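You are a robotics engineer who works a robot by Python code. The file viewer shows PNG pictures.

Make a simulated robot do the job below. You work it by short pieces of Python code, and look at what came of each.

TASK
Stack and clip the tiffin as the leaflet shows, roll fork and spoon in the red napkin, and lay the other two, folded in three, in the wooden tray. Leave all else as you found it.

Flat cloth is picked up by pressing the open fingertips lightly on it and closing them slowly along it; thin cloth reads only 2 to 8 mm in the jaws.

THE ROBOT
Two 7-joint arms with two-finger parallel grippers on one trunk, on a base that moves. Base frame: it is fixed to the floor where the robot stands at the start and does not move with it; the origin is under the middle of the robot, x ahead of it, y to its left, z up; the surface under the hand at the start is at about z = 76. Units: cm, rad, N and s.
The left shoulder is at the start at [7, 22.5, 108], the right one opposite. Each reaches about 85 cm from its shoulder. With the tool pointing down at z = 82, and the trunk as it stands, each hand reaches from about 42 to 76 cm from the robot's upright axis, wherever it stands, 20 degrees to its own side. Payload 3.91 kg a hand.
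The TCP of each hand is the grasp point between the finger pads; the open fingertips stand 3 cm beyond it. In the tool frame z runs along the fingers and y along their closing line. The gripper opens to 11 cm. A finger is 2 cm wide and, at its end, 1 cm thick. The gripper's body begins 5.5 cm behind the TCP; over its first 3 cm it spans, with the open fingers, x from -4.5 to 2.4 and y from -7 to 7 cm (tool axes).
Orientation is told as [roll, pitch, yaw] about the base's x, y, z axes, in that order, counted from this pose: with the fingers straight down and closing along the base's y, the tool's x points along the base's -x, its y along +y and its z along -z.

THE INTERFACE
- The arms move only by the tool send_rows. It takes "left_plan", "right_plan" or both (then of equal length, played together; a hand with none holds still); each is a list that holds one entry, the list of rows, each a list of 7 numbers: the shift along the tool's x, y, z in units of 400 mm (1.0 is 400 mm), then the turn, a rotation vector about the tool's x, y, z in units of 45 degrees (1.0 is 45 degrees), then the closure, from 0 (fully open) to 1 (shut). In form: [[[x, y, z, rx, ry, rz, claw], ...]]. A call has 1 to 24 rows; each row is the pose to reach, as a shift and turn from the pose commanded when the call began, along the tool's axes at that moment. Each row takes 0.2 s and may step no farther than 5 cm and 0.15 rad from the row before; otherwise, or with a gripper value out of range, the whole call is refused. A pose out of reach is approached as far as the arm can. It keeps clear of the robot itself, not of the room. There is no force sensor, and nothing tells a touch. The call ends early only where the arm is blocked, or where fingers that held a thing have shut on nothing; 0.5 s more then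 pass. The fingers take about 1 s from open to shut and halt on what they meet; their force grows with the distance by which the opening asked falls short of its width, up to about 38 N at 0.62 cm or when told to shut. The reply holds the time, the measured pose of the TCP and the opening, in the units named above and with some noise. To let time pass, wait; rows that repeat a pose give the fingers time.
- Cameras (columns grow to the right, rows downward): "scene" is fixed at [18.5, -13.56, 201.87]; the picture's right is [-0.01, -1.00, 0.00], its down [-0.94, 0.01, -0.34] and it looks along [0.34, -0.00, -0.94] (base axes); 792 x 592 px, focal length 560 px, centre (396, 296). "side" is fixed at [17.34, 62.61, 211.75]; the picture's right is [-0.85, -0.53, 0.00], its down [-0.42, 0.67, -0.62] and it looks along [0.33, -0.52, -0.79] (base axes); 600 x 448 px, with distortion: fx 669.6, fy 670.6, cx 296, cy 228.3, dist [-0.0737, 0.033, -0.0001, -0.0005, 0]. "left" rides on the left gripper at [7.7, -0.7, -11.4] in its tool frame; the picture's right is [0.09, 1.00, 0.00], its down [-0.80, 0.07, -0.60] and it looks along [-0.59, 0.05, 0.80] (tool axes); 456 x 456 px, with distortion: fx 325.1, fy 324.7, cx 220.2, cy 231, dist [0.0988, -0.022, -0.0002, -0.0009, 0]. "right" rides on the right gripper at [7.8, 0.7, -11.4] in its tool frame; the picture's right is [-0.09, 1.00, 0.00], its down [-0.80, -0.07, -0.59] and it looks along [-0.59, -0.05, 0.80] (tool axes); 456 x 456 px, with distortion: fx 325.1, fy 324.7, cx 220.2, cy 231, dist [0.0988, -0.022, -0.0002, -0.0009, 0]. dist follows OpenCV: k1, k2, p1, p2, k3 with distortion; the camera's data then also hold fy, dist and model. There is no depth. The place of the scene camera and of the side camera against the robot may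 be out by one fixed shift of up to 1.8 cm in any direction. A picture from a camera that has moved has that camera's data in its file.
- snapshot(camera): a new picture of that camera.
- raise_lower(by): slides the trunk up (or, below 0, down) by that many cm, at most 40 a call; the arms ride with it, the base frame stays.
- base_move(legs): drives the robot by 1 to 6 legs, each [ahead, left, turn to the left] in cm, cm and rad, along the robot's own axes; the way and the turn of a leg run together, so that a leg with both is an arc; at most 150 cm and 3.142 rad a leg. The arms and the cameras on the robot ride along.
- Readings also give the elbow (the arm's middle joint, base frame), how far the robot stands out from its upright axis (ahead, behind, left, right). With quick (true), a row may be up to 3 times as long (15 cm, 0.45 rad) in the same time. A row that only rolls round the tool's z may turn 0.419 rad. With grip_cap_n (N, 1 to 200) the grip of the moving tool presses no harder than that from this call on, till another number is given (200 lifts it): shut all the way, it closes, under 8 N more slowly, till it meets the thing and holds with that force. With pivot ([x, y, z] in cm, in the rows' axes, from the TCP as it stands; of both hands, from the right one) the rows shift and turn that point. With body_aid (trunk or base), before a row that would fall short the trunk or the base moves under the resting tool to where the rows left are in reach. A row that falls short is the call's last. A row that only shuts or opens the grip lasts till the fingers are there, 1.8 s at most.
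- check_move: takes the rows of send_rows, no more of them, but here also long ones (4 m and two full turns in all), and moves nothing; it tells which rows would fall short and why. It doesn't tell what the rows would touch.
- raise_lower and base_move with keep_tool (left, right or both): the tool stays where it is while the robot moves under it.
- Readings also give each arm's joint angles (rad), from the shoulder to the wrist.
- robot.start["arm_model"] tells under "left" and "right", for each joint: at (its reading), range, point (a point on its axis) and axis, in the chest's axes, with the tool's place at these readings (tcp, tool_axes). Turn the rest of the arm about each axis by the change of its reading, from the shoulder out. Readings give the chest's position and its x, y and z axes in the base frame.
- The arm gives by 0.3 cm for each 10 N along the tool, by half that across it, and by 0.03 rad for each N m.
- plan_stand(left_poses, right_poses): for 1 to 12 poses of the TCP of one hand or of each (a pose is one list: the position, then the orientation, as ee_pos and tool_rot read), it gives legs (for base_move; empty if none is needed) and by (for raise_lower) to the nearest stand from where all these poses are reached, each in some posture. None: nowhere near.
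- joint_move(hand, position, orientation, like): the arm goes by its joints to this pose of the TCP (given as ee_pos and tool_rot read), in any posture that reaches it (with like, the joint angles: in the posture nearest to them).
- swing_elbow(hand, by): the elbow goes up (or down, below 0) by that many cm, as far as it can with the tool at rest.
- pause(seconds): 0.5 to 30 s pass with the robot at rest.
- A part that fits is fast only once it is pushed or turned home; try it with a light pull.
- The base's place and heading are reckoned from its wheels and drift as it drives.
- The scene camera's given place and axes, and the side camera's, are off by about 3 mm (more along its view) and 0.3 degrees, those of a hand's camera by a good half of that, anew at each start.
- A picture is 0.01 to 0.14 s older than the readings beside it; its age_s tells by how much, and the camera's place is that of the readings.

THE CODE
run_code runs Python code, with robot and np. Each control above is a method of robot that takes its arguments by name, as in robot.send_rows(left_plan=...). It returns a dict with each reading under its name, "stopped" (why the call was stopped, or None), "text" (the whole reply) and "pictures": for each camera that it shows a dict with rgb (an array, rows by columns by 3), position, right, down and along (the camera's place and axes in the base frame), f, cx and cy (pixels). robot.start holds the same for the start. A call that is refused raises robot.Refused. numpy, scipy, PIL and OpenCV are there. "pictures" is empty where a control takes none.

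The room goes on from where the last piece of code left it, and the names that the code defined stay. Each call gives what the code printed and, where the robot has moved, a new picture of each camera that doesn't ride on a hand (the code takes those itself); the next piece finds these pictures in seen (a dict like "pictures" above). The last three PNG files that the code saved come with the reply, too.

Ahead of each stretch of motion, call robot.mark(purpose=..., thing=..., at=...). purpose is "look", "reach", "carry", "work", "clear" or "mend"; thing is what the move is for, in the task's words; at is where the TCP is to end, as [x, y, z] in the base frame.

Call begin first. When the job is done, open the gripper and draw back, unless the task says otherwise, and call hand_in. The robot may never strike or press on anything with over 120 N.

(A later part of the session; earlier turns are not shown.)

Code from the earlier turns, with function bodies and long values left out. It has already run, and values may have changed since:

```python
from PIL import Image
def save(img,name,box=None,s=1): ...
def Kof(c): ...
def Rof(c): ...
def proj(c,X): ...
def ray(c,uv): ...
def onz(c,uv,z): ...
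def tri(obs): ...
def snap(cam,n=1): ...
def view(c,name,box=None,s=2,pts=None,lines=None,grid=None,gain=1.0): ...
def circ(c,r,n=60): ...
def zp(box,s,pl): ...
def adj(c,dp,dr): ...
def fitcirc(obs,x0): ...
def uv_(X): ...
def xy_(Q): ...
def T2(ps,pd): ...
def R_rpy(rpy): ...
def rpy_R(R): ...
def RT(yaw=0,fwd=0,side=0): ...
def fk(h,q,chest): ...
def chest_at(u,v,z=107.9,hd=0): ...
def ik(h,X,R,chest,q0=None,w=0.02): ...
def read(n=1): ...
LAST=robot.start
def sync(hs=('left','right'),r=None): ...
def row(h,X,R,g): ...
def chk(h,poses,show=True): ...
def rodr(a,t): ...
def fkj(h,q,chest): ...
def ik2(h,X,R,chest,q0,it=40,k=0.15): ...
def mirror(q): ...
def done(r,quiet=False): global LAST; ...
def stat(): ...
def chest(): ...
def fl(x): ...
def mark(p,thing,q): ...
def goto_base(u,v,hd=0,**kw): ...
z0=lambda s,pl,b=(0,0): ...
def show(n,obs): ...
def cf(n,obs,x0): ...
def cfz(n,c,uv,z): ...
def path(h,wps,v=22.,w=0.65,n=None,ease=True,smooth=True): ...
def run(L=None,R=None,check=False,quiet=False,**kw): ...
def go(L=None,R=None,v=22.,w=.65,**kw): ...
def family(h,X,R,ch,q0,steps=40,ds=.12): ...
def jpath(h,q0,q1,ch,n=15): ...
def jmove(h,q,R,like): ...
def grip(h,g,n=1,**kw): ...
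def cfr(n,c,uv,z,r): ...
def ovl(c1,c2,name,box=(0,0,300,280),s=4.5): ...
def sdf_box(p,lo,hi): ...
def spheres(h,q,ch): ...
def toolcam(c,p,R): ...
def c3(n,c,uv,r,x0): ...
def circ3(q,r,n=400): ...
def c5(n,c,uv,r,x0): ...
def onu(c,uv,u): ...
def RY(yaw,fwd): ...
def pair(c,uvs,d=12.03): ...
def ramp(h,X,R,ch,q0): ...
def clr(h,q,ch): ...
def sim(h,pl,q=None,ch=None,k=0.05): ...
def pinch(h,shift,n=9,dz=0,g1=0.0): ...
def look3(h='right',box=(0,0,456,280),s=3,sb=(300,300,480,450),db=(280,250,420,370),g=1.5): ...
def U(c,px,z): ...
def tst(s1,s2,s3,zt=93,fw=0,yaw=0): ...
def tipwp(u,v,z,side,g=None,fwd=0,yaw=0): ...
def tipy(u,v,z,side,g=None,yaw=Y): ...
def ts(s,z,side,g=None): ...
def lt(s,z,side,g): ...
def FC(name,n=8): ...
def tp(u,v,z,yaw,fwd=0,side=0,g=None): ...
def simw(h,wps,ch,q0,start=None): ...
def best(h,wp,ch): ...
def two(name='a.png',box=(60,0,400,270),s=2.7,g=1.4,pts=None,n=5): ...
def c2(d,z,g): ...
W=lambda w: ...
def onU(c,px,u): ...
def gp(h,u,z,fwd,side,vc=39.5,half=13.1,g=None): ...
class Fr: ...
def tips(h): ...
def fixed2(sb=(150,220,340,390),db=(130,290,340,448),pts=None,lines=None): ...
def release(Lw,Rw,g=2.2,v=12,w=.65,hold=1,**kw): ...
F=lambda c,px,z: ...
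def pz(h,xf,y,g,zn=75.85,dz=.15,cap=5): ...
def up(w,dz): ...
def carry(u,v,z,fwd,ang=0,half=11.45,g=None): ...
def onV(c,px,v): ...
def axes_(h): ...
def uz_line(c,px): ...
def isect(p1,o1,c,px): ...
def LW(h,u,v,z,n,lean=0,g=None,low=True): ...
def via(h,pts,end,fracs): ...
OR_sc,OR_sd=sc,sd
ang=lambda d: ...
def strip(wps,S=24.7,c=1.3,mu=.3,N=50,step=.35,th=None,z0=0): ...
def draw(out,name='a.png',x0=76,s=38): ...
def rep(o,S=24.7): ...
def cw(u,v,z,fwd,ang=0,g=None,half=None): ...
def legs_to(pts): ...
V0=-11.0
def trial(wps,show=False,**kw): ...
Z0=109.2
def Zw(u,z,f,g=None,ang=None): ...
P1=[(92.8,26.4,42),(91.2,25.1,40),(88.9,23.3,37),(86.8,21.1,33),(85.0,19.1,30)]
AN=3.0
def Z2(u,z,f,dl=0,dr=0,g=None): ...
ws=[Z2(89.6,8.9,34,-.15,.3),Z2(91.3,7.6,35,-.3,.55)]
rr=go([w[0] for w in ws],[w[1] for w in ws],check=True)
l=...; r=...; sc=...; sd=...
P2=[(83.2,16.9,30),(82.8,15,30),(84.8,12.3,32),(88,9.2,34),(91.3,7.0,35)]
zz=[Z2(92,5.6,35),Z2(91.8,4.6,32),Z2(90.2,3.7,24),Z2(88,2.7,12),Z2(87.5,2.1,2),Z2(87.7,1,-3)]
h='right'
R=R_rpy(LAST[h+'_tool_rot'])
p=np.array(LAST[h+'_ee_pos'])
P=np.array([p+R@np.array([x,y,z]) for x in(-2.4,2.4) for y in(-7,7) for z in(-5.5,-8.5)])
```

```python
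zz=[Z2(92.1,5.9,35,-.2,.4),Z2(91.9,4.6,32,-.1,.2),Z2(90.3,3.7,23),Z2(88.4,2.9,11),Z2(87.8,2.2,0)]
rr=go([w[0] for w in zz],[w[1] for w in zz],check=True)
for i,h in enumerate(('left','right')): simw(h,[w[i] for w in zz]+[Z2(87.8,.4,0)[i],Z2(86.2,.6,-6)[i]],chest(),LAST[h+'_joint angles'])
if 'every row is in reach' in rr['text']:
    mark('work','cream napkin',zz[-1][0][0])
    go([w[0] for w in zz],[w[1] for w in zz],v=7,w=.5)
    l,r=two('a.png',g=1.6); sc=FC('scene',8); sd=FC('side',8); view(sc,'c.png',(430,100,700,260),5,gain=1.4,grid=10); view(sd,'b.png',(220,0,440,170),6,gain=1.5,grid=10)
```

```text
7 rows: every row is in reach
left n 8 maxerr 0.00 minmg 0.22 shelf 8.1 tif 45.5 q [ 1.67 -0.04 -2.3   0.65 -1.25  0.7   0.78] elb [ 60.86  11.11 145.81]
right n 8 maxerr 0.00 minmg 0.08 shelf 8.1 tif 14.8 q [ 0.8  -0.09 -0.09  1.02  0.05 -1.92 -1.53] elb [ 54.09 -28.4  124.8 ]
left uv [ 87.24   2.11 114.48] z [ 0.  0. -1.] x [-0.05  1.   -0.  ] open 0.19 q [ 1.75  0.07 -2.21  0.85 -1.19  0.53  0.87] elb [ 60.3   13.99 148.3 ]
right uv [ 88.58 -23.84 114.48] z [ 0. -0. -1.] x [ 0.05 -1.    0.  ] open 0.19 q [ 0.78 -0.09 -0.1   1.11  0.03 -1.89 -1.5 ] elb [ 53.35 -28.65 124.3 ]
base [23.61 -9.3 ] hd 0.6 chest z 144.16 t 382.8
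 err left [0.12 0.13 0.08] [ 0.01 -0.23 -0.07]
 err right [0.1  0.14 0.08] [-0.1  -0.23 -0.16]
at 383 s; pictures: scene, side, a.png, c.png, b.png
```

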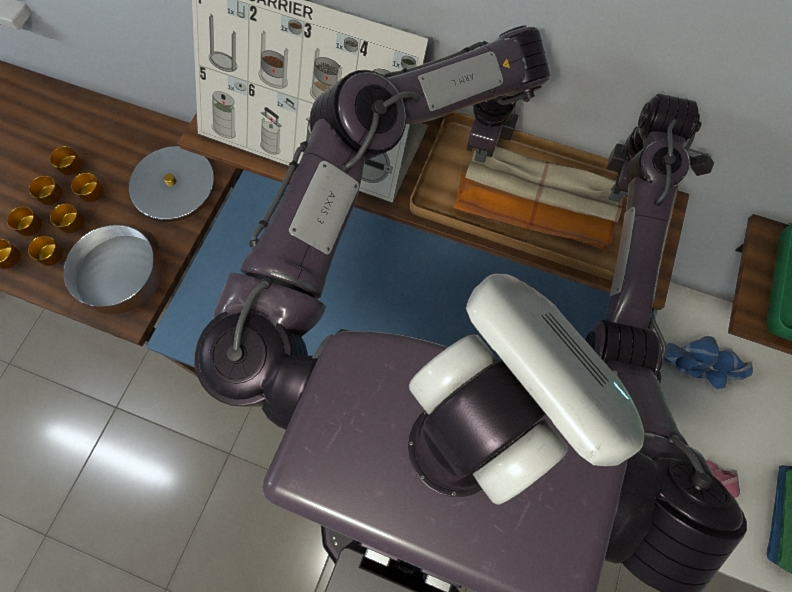

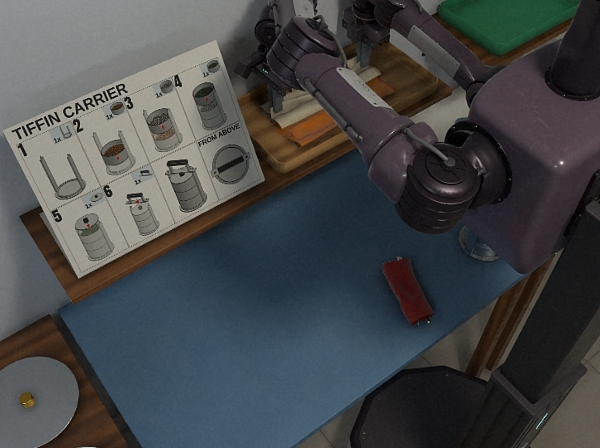

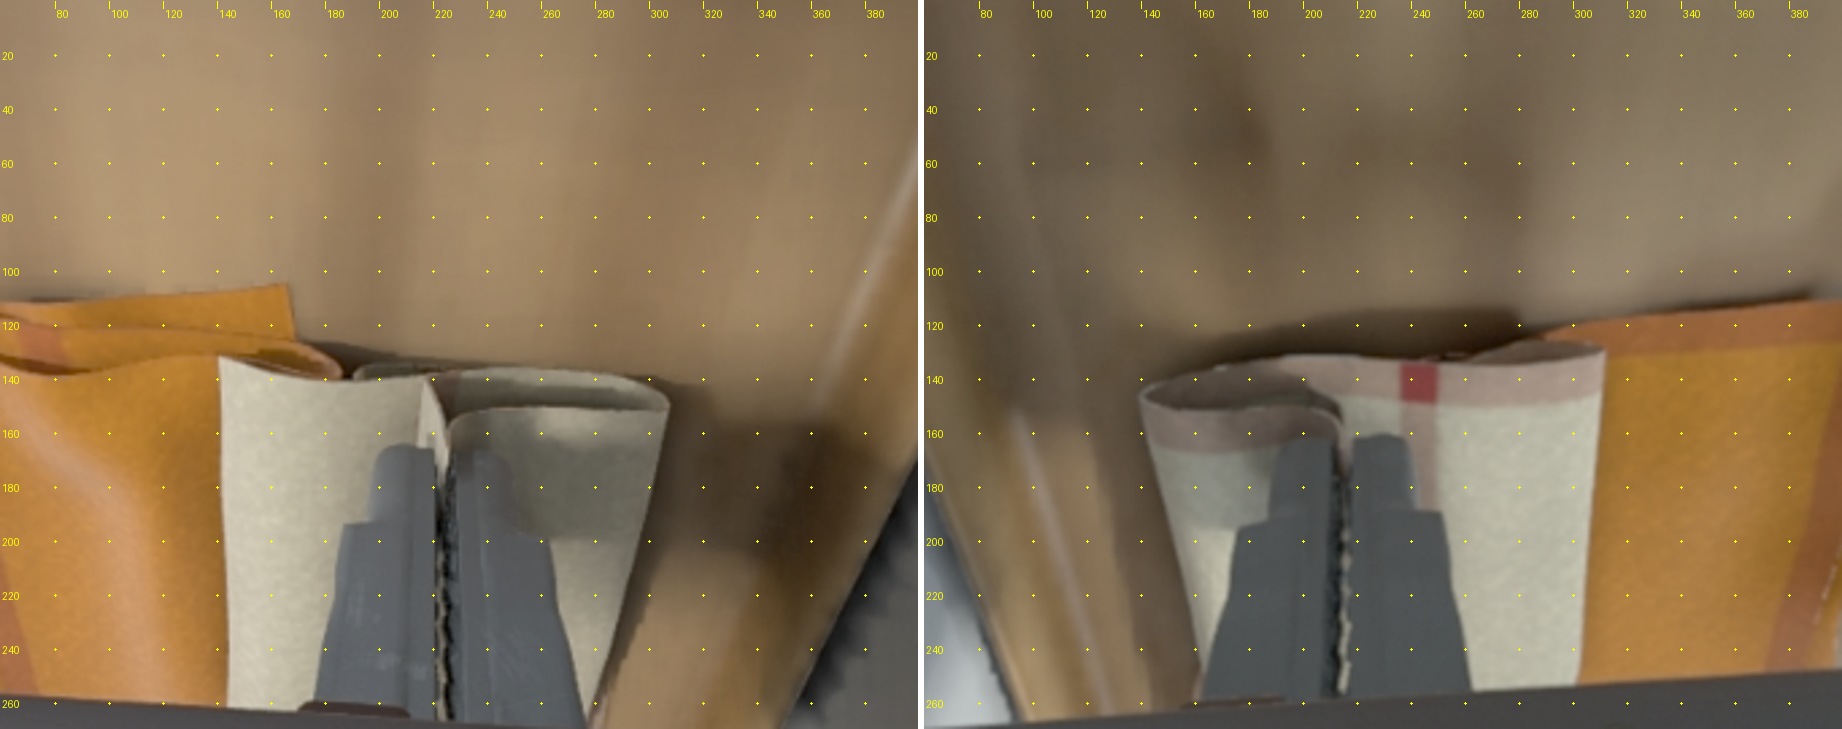

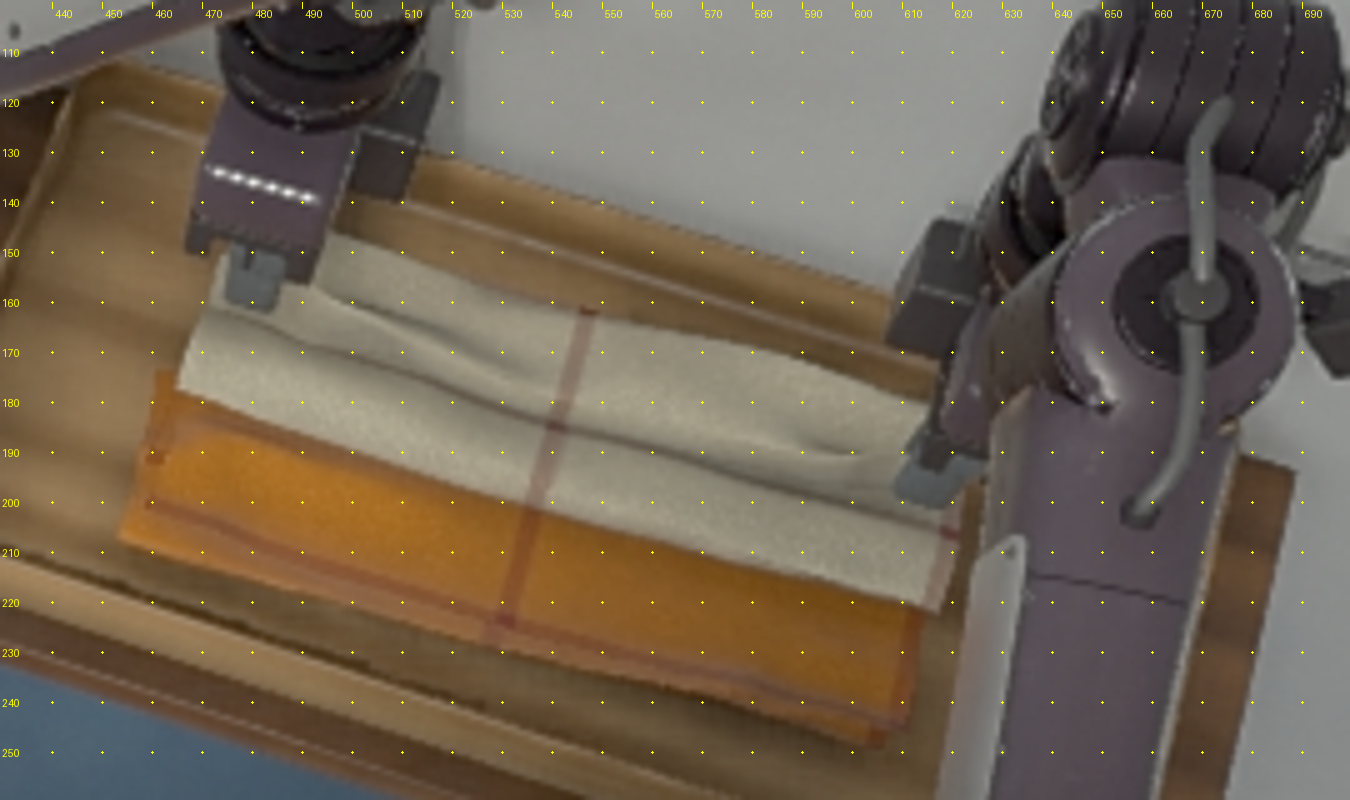

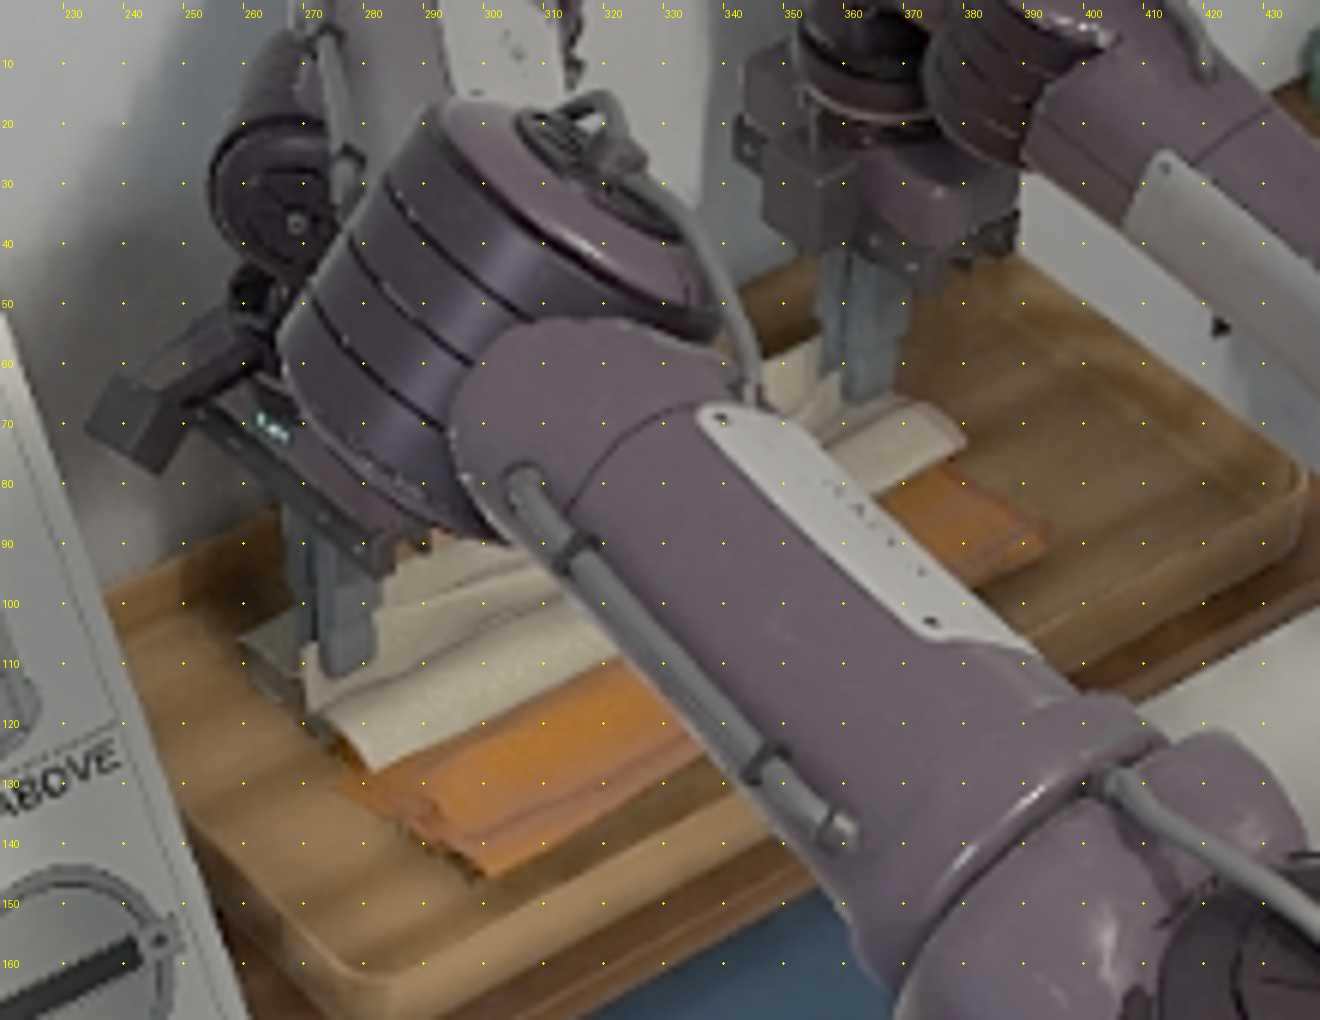

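```python
l=snap('left',8); r=snap('right',8)
i1=view(l,None,(170,115,320,200),6,gain=1.8,grid=10); i2=view(r,None,(130,115,280,200),6,gain=2.2,grid=10)
im=Image.new('RGB',(i1.width*2,i1.height)); im.paste(i1,(0,0)); im.paste(i2,(i1.width,0)); im.save('a.png')
print('L',U(l,(141,131),110.4).round(1),U(l,(307,148),110).round(1),'R',U(r,(312,128),110.5).round(1),U(r,(139,146),110.2).round(1))
print('mid',U(sc,(535.5,200.5),110.8).round(1),U(sc,(547.5,161),110).round(1),'hem edge',U(sc,(540.5,185),110.2).round(1))
view(sc,'c.png',(520,140,650,230),11,gain=1.3,grid=10)
```

```text
L [[ 83.2   3.8 110.4]] [[ 91.5   4.  110. ]] R [[ 84.1 -26.1 110.5]] [[ 92.6 -25.4 110.2]]
mid [[ 82.6 -10.  110.8]] [[ 92.3  -9.8 110. ]] hem edge [[ 86.5 -10.  110.2]]
at 383 s; pictures: a.png, c.png
```

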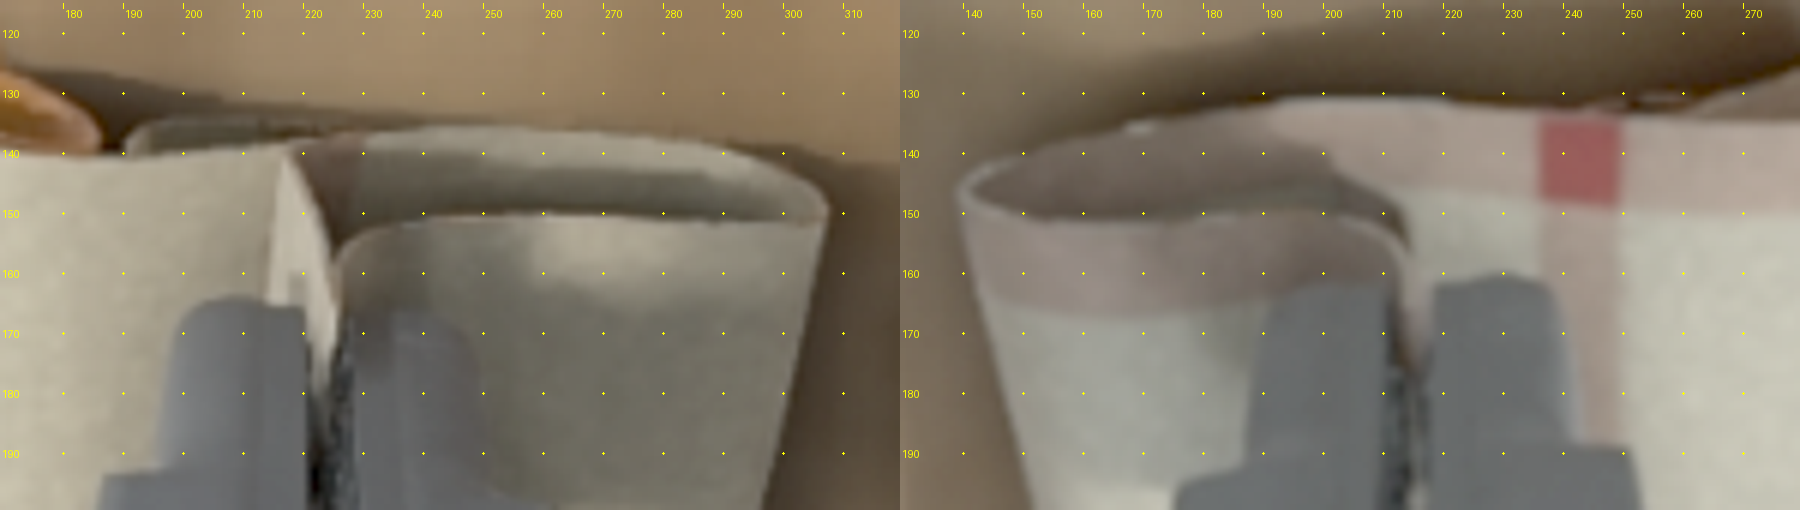

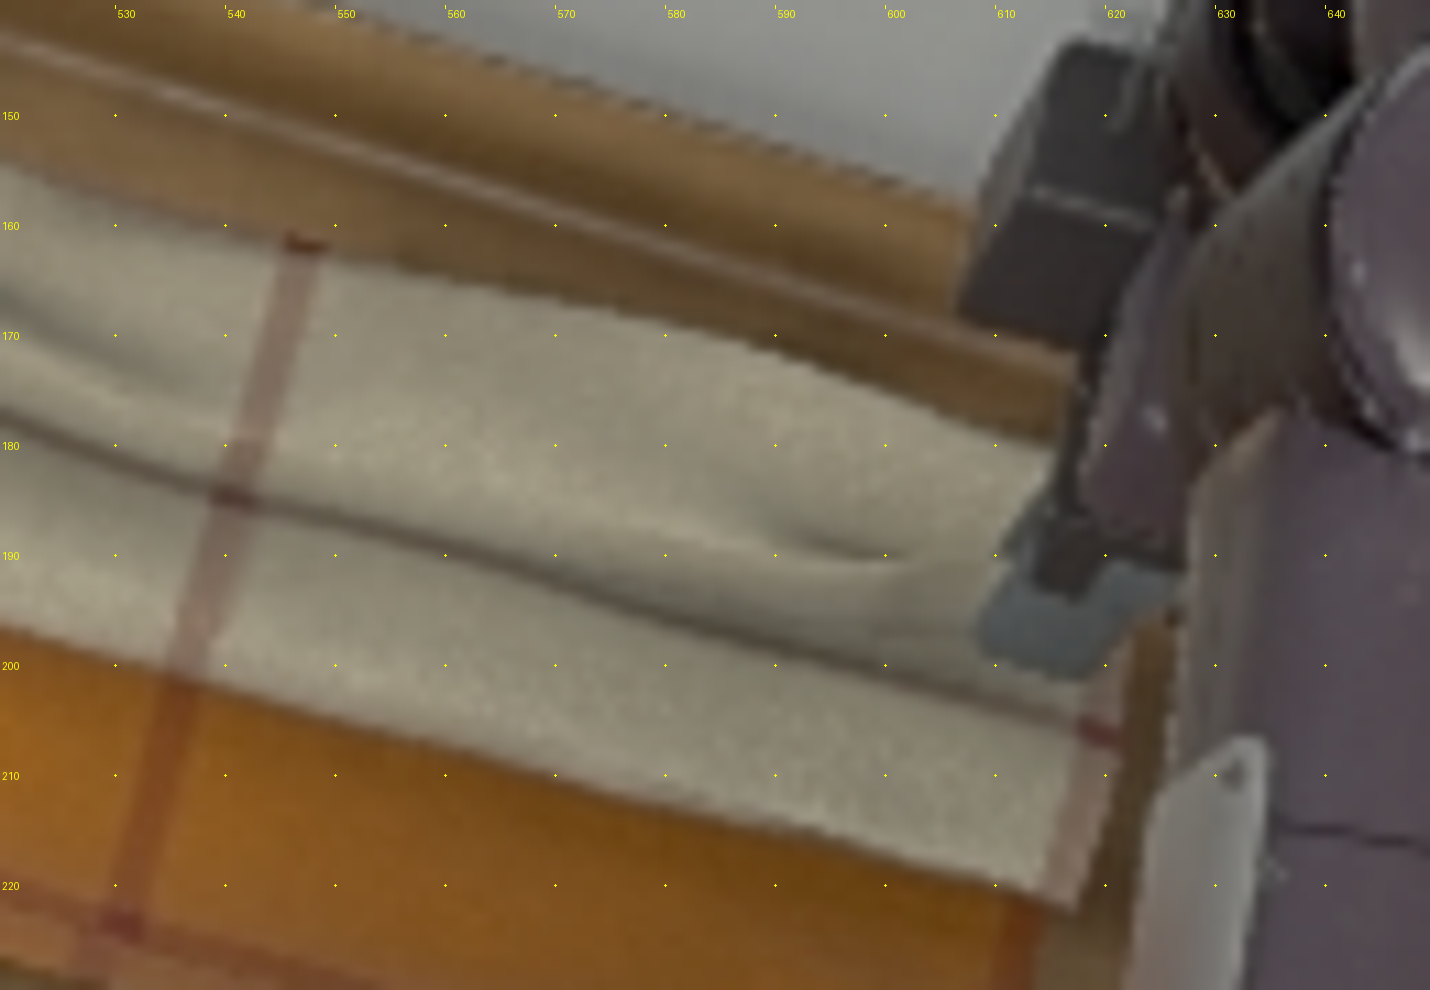

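```python
def Z3(u,z,f,half=13.0,g=None): return cw(u,V0,Z0+z,f,AN,g,half)
w1=Z3(87.7,4.9,-2,13.2)
mark('mend','cream napkin',w1[0][0])
go([w1[0]],[w1[1]],v=6)
l,r=two('a.png',g=1.7); sc=FC('scene',8); sd=FC('side',8); view(sc,'c.png',(450,120,650,240),7,gain=1.3,grid=10); view(sd,'b.png',(240,30,400,150),8,gain=1.5,grid=10)
```

```text
left uv [ 87.08   2.44 117.13] z [-0.03 -0.   -1.  ] x [-0.05  1.   -0.  ] open 0.19 q [ 1.79  0.05 -2.22  0.82 -1.25  0.6   0.83] elb [ 60.09  13.69 149.5 ]
right uv [ 88.43 -24.   117.22] z [-0.03 -0.   -1.  ] x [ 0.05 -1.    0.  ] open 0.19 q [ 0.83 -0.09 -0.09  1.11  0.02 -1.97 -1.5 ] elb [ 54.26 -28.52 125.4 ]
base [23.61 -9.3 ] hd 0.6 chest z 144.16 t 384.8
 err left [-0.03  0.25  0.03] [-0.09 -0.52 -0.13]
 err right [-0.07  0.17  0.12] [ 0.01 -0.22 -0.16]
at 385 s; pictures: scene, side, a.png, c.png, b.png
```

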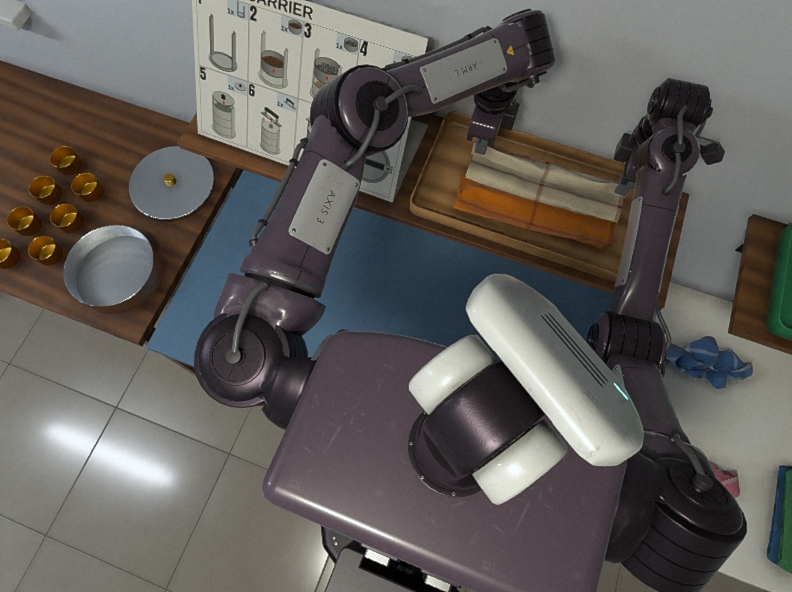

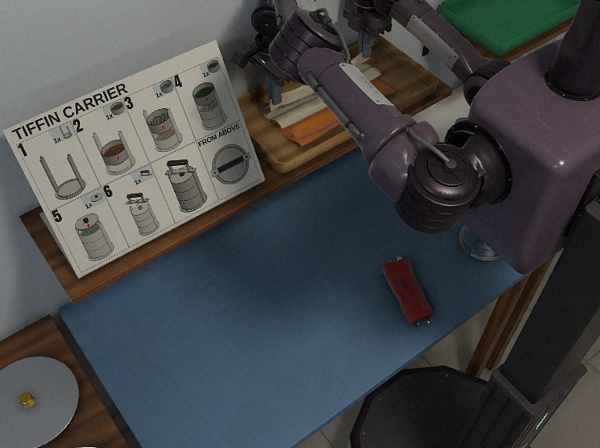

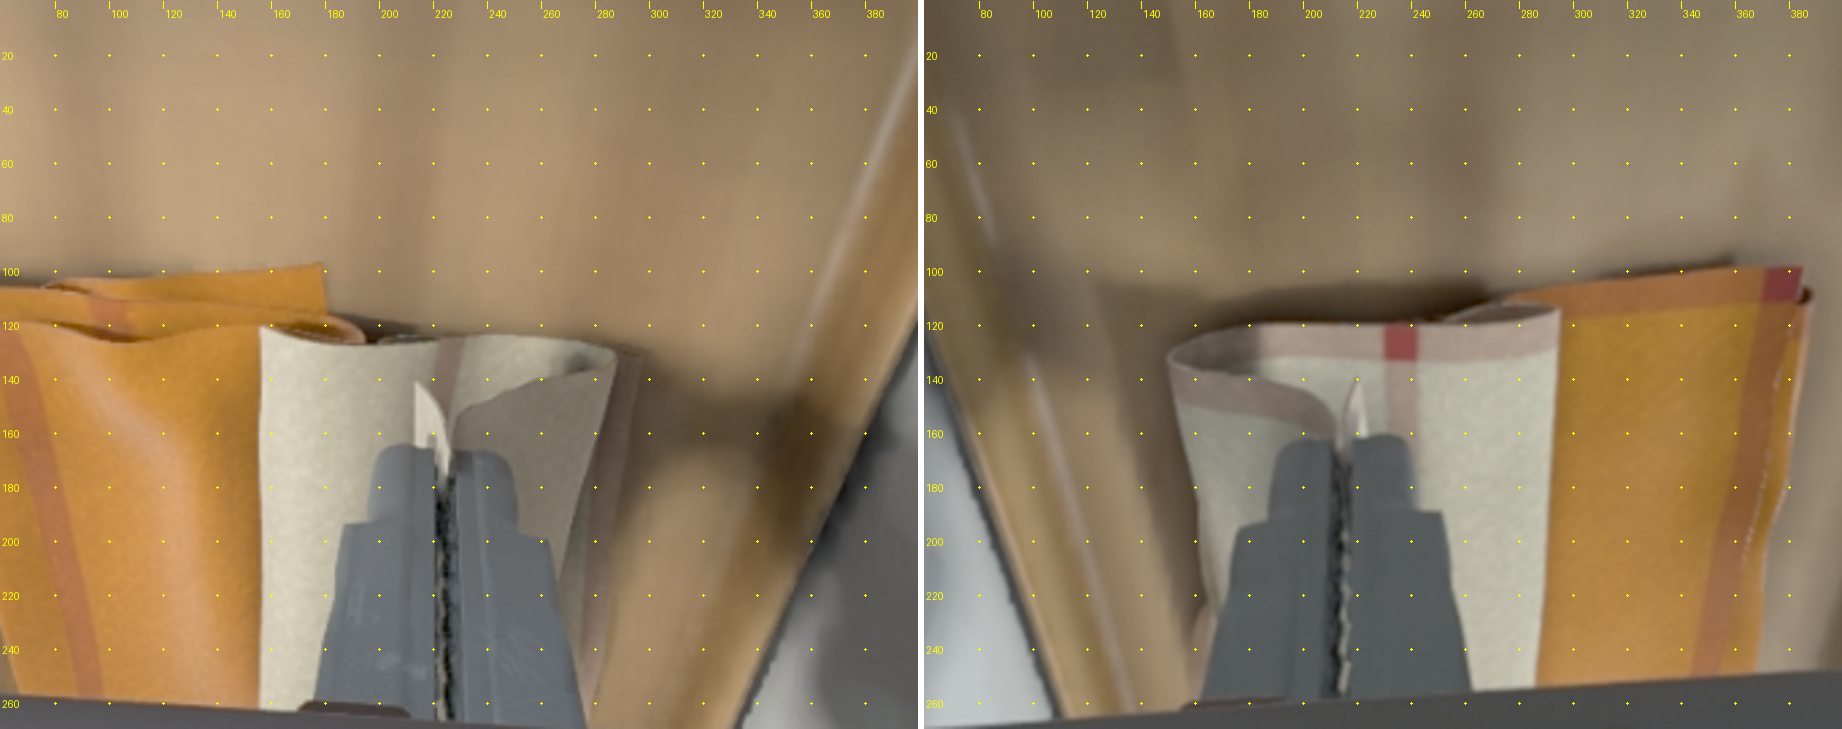

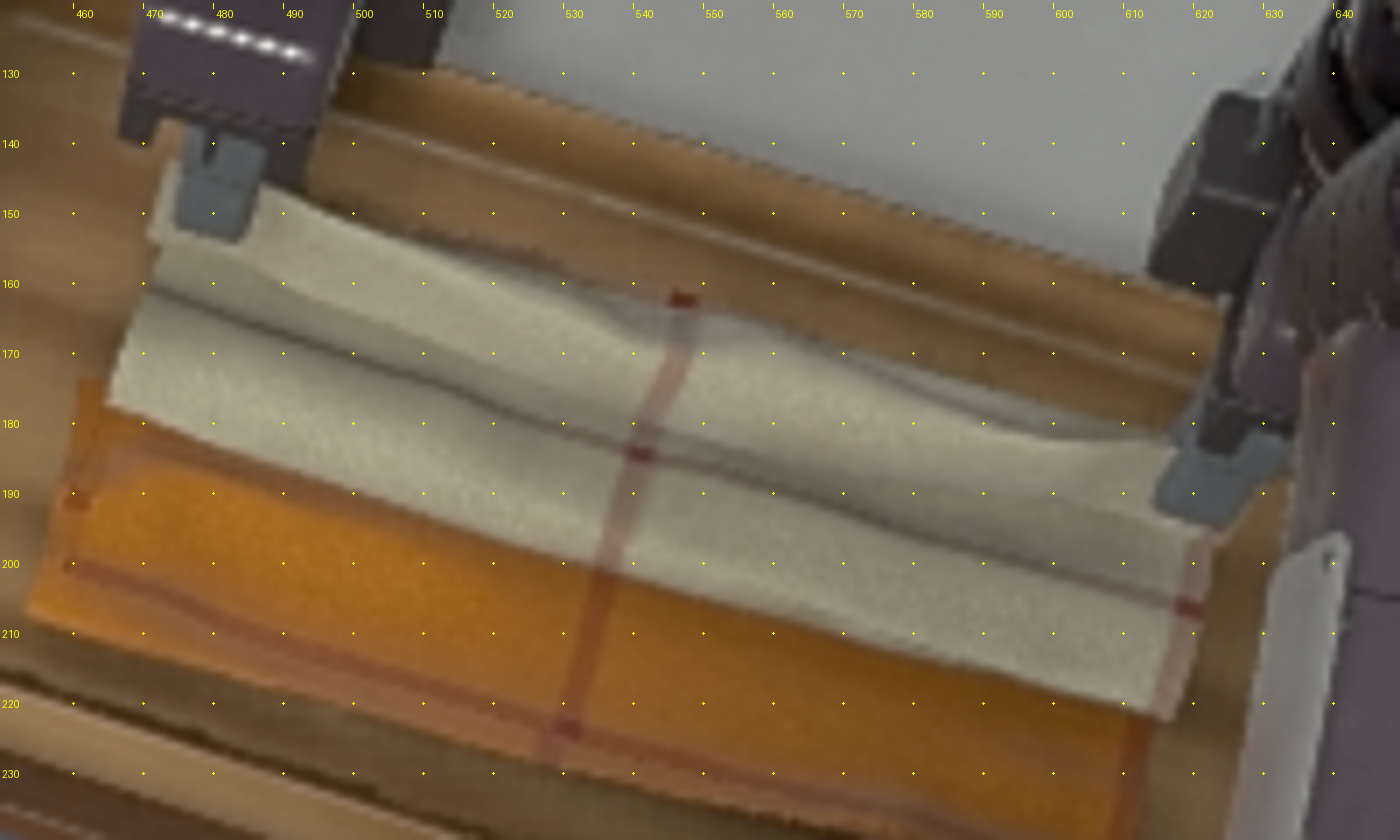

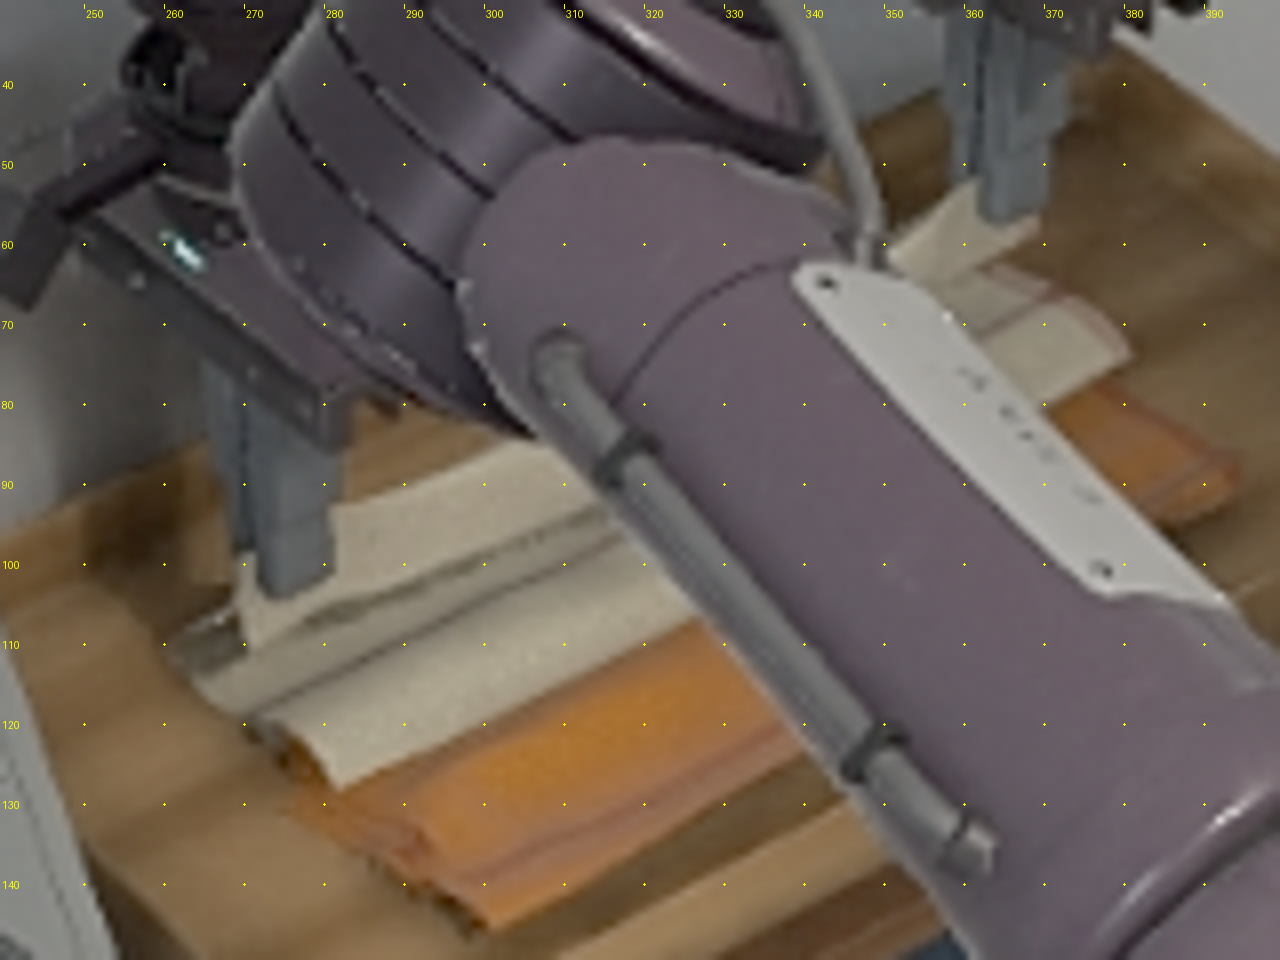

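```python
zz=[Z3(87.3,3.9,-3,13.2),Z3(87.6,3.0,-3,13.2),Z3(88.2,1.9,-2,13.15),Z3(88.65,1.0,-1,13.1),Z3(88.7,.5,0,13.1)]
rr=go([w[0] for w in zz],[w[1] for w in zz],check=True)
if 'every row is in reach' in rr['text']:
    mark('work','cream napkin',zz[-1][0][0])
    go([w[0] for w in zz],[w[1] for w in zz],v=5)
    l,r=two('a.png',box=(110,90,330,240),s=4,g=1.8); sc=FC('scene',8); sd=FC('side',8); view(sc,'c.png',(450,120,650,240),7,gain=1.3,grid=10); view(sd,'b.png',(240,30,400,150),8,gain=1.5,grid=10)
```

```text
2 rows: every row is in reach
left uv [ 87.98   2.33 112.77] z [ 0. -0. -1.] x [-0.05  1.   -0.  ] open 0.19 q [ 1.7   0.03 -2.23  0.75 -1.17  0.55  0.84] elb [ 60.48  12.97 146.7 ]
right uv [ 89.39 -23.86 112.78] z [ 0. -0. -1.] x [ 0.05 -1.    0.  ] open 0.19 q [ 0.8  -0.09 -0.1   1.03  0.01 -1.83 -1.49] elb [ 53.76 -28.6  124.79]
base [23.61 -9.3 ] hd 0.6 chest z 144.16 t 386.7
 err left [-0.03  0.25  0.07] [-0.17 -0.12  0.04]
 err right [0.01 0.22 0.08] [-0.29 -0.01 -0.16]
at 387 s; pictures: scene, side, a.png, c.png, b.png
```

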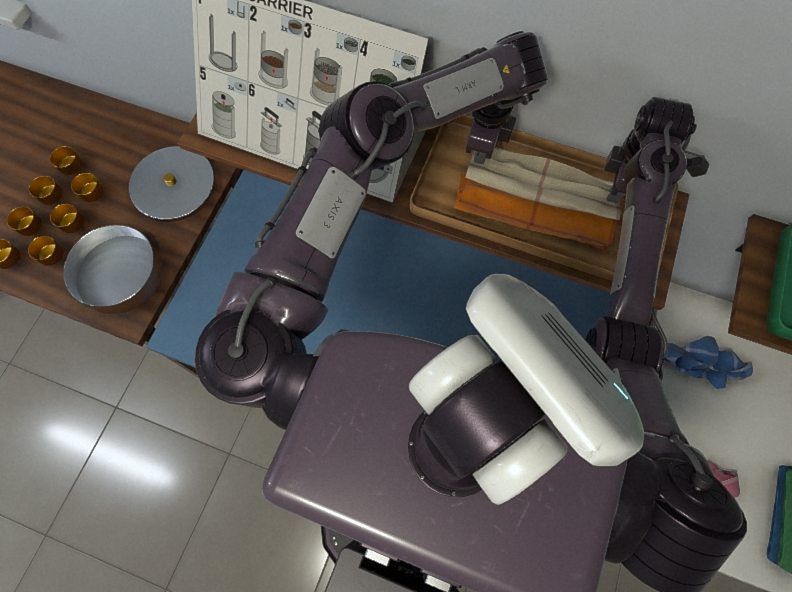

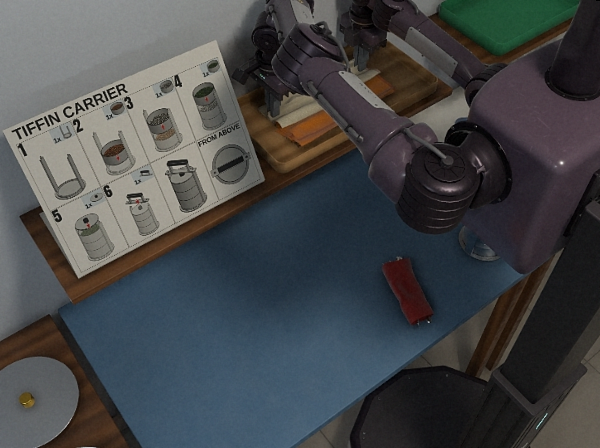

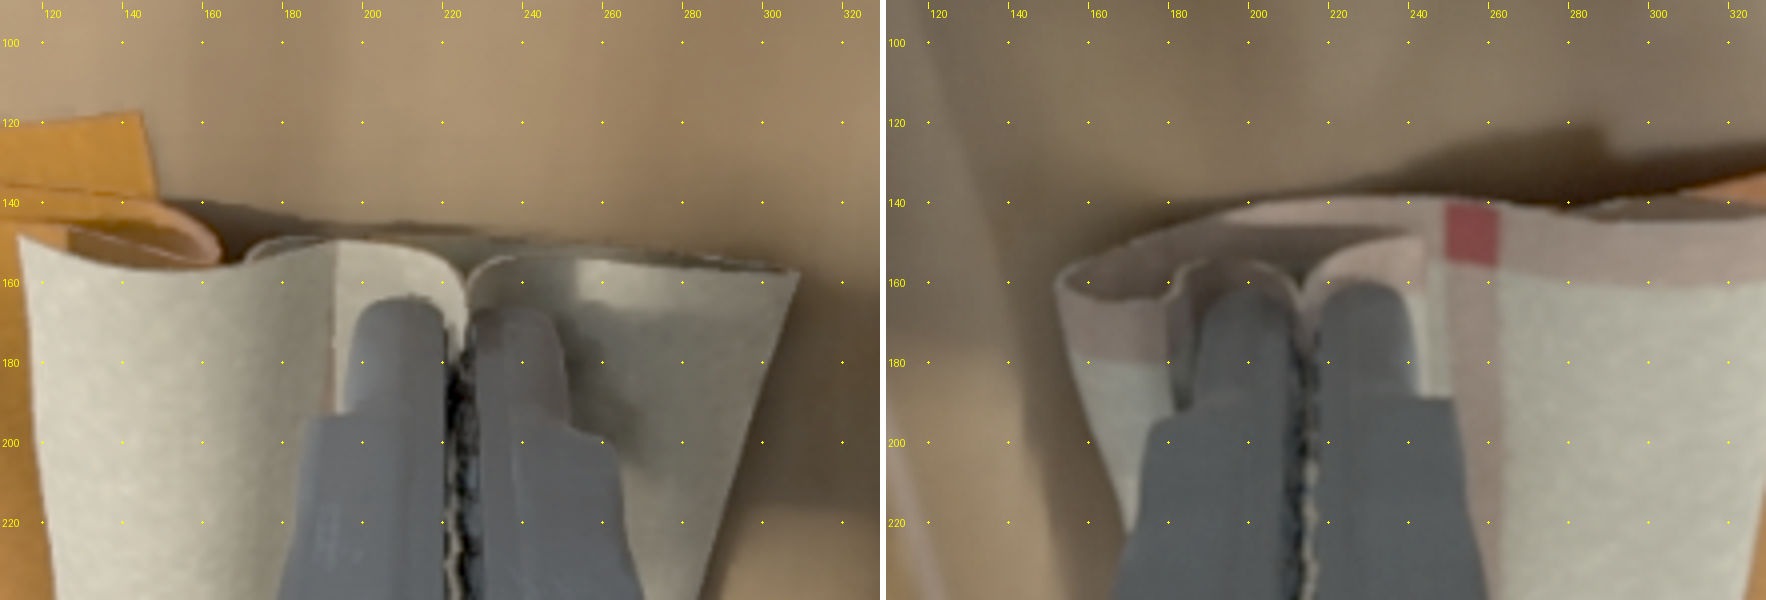

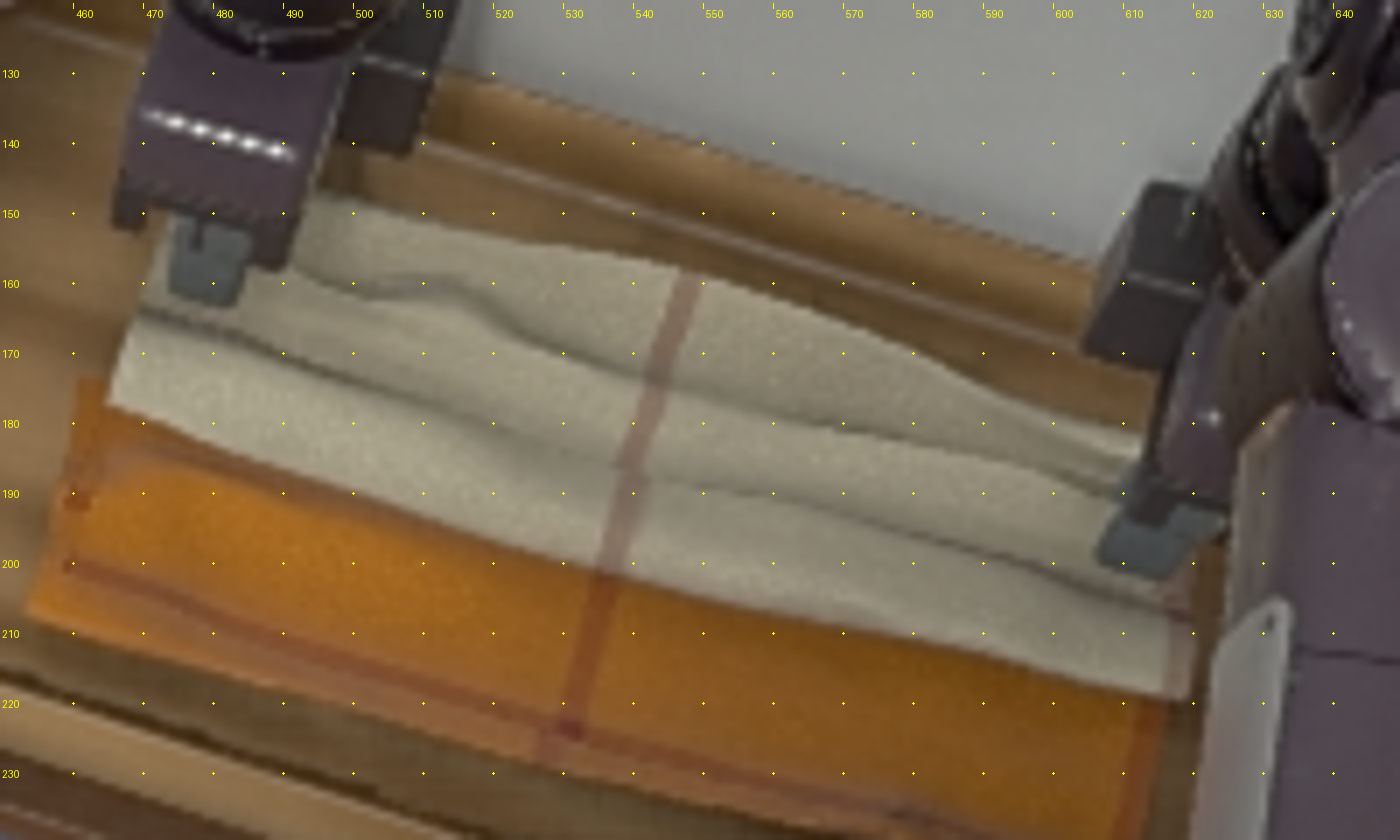

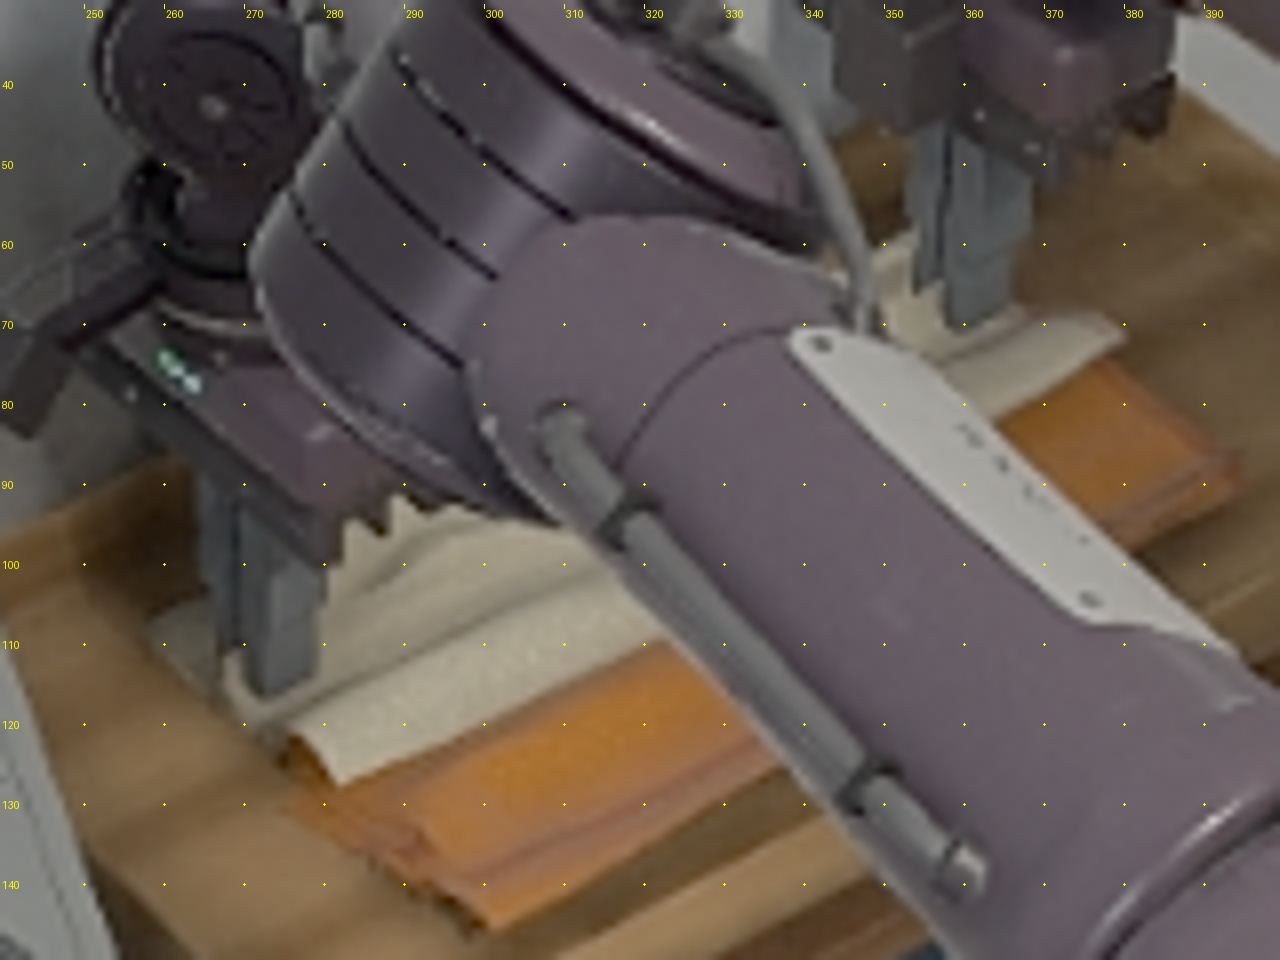

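```python
w=Z3(88.6,0.0,0,13.1)
go([w[0]],[w[1]],v=5)
l,r=two('a.png',box=(90,90,350,240),s=3.5,g=1.8)
```

```text
left uv [ 87.86   2.33 112.25] z [ 0. -0. -1.] x [-0.06  1.   -0.  ] open 0.19 q [ 1.69  0.04 -2.23  0.76 -1.17  0.54  0.84] elb [ 60.53  13.11 146.4 ]
right uv [ 89.32 -23.87 112.33] z [ 0. -0. -1.] x [ 0.05 -1.    0.  ] open 0.19 q [ 0.79 -0.09 -0.1   1.03  0.01 -1.82 -1.49] elb [ 53.57 -28.67 124.6 ]
base [23.61 -9.3 ] hd 0.6 chest z 144.16 t 387.4
 err left [-0.06  0.24  0.05] [-0.17 -0.12  0.16]
 err right [0.04 0.21 0.13] [-0.28 -0.13 -0.16]
at 388 s; pictures: scene, side, a.png
```

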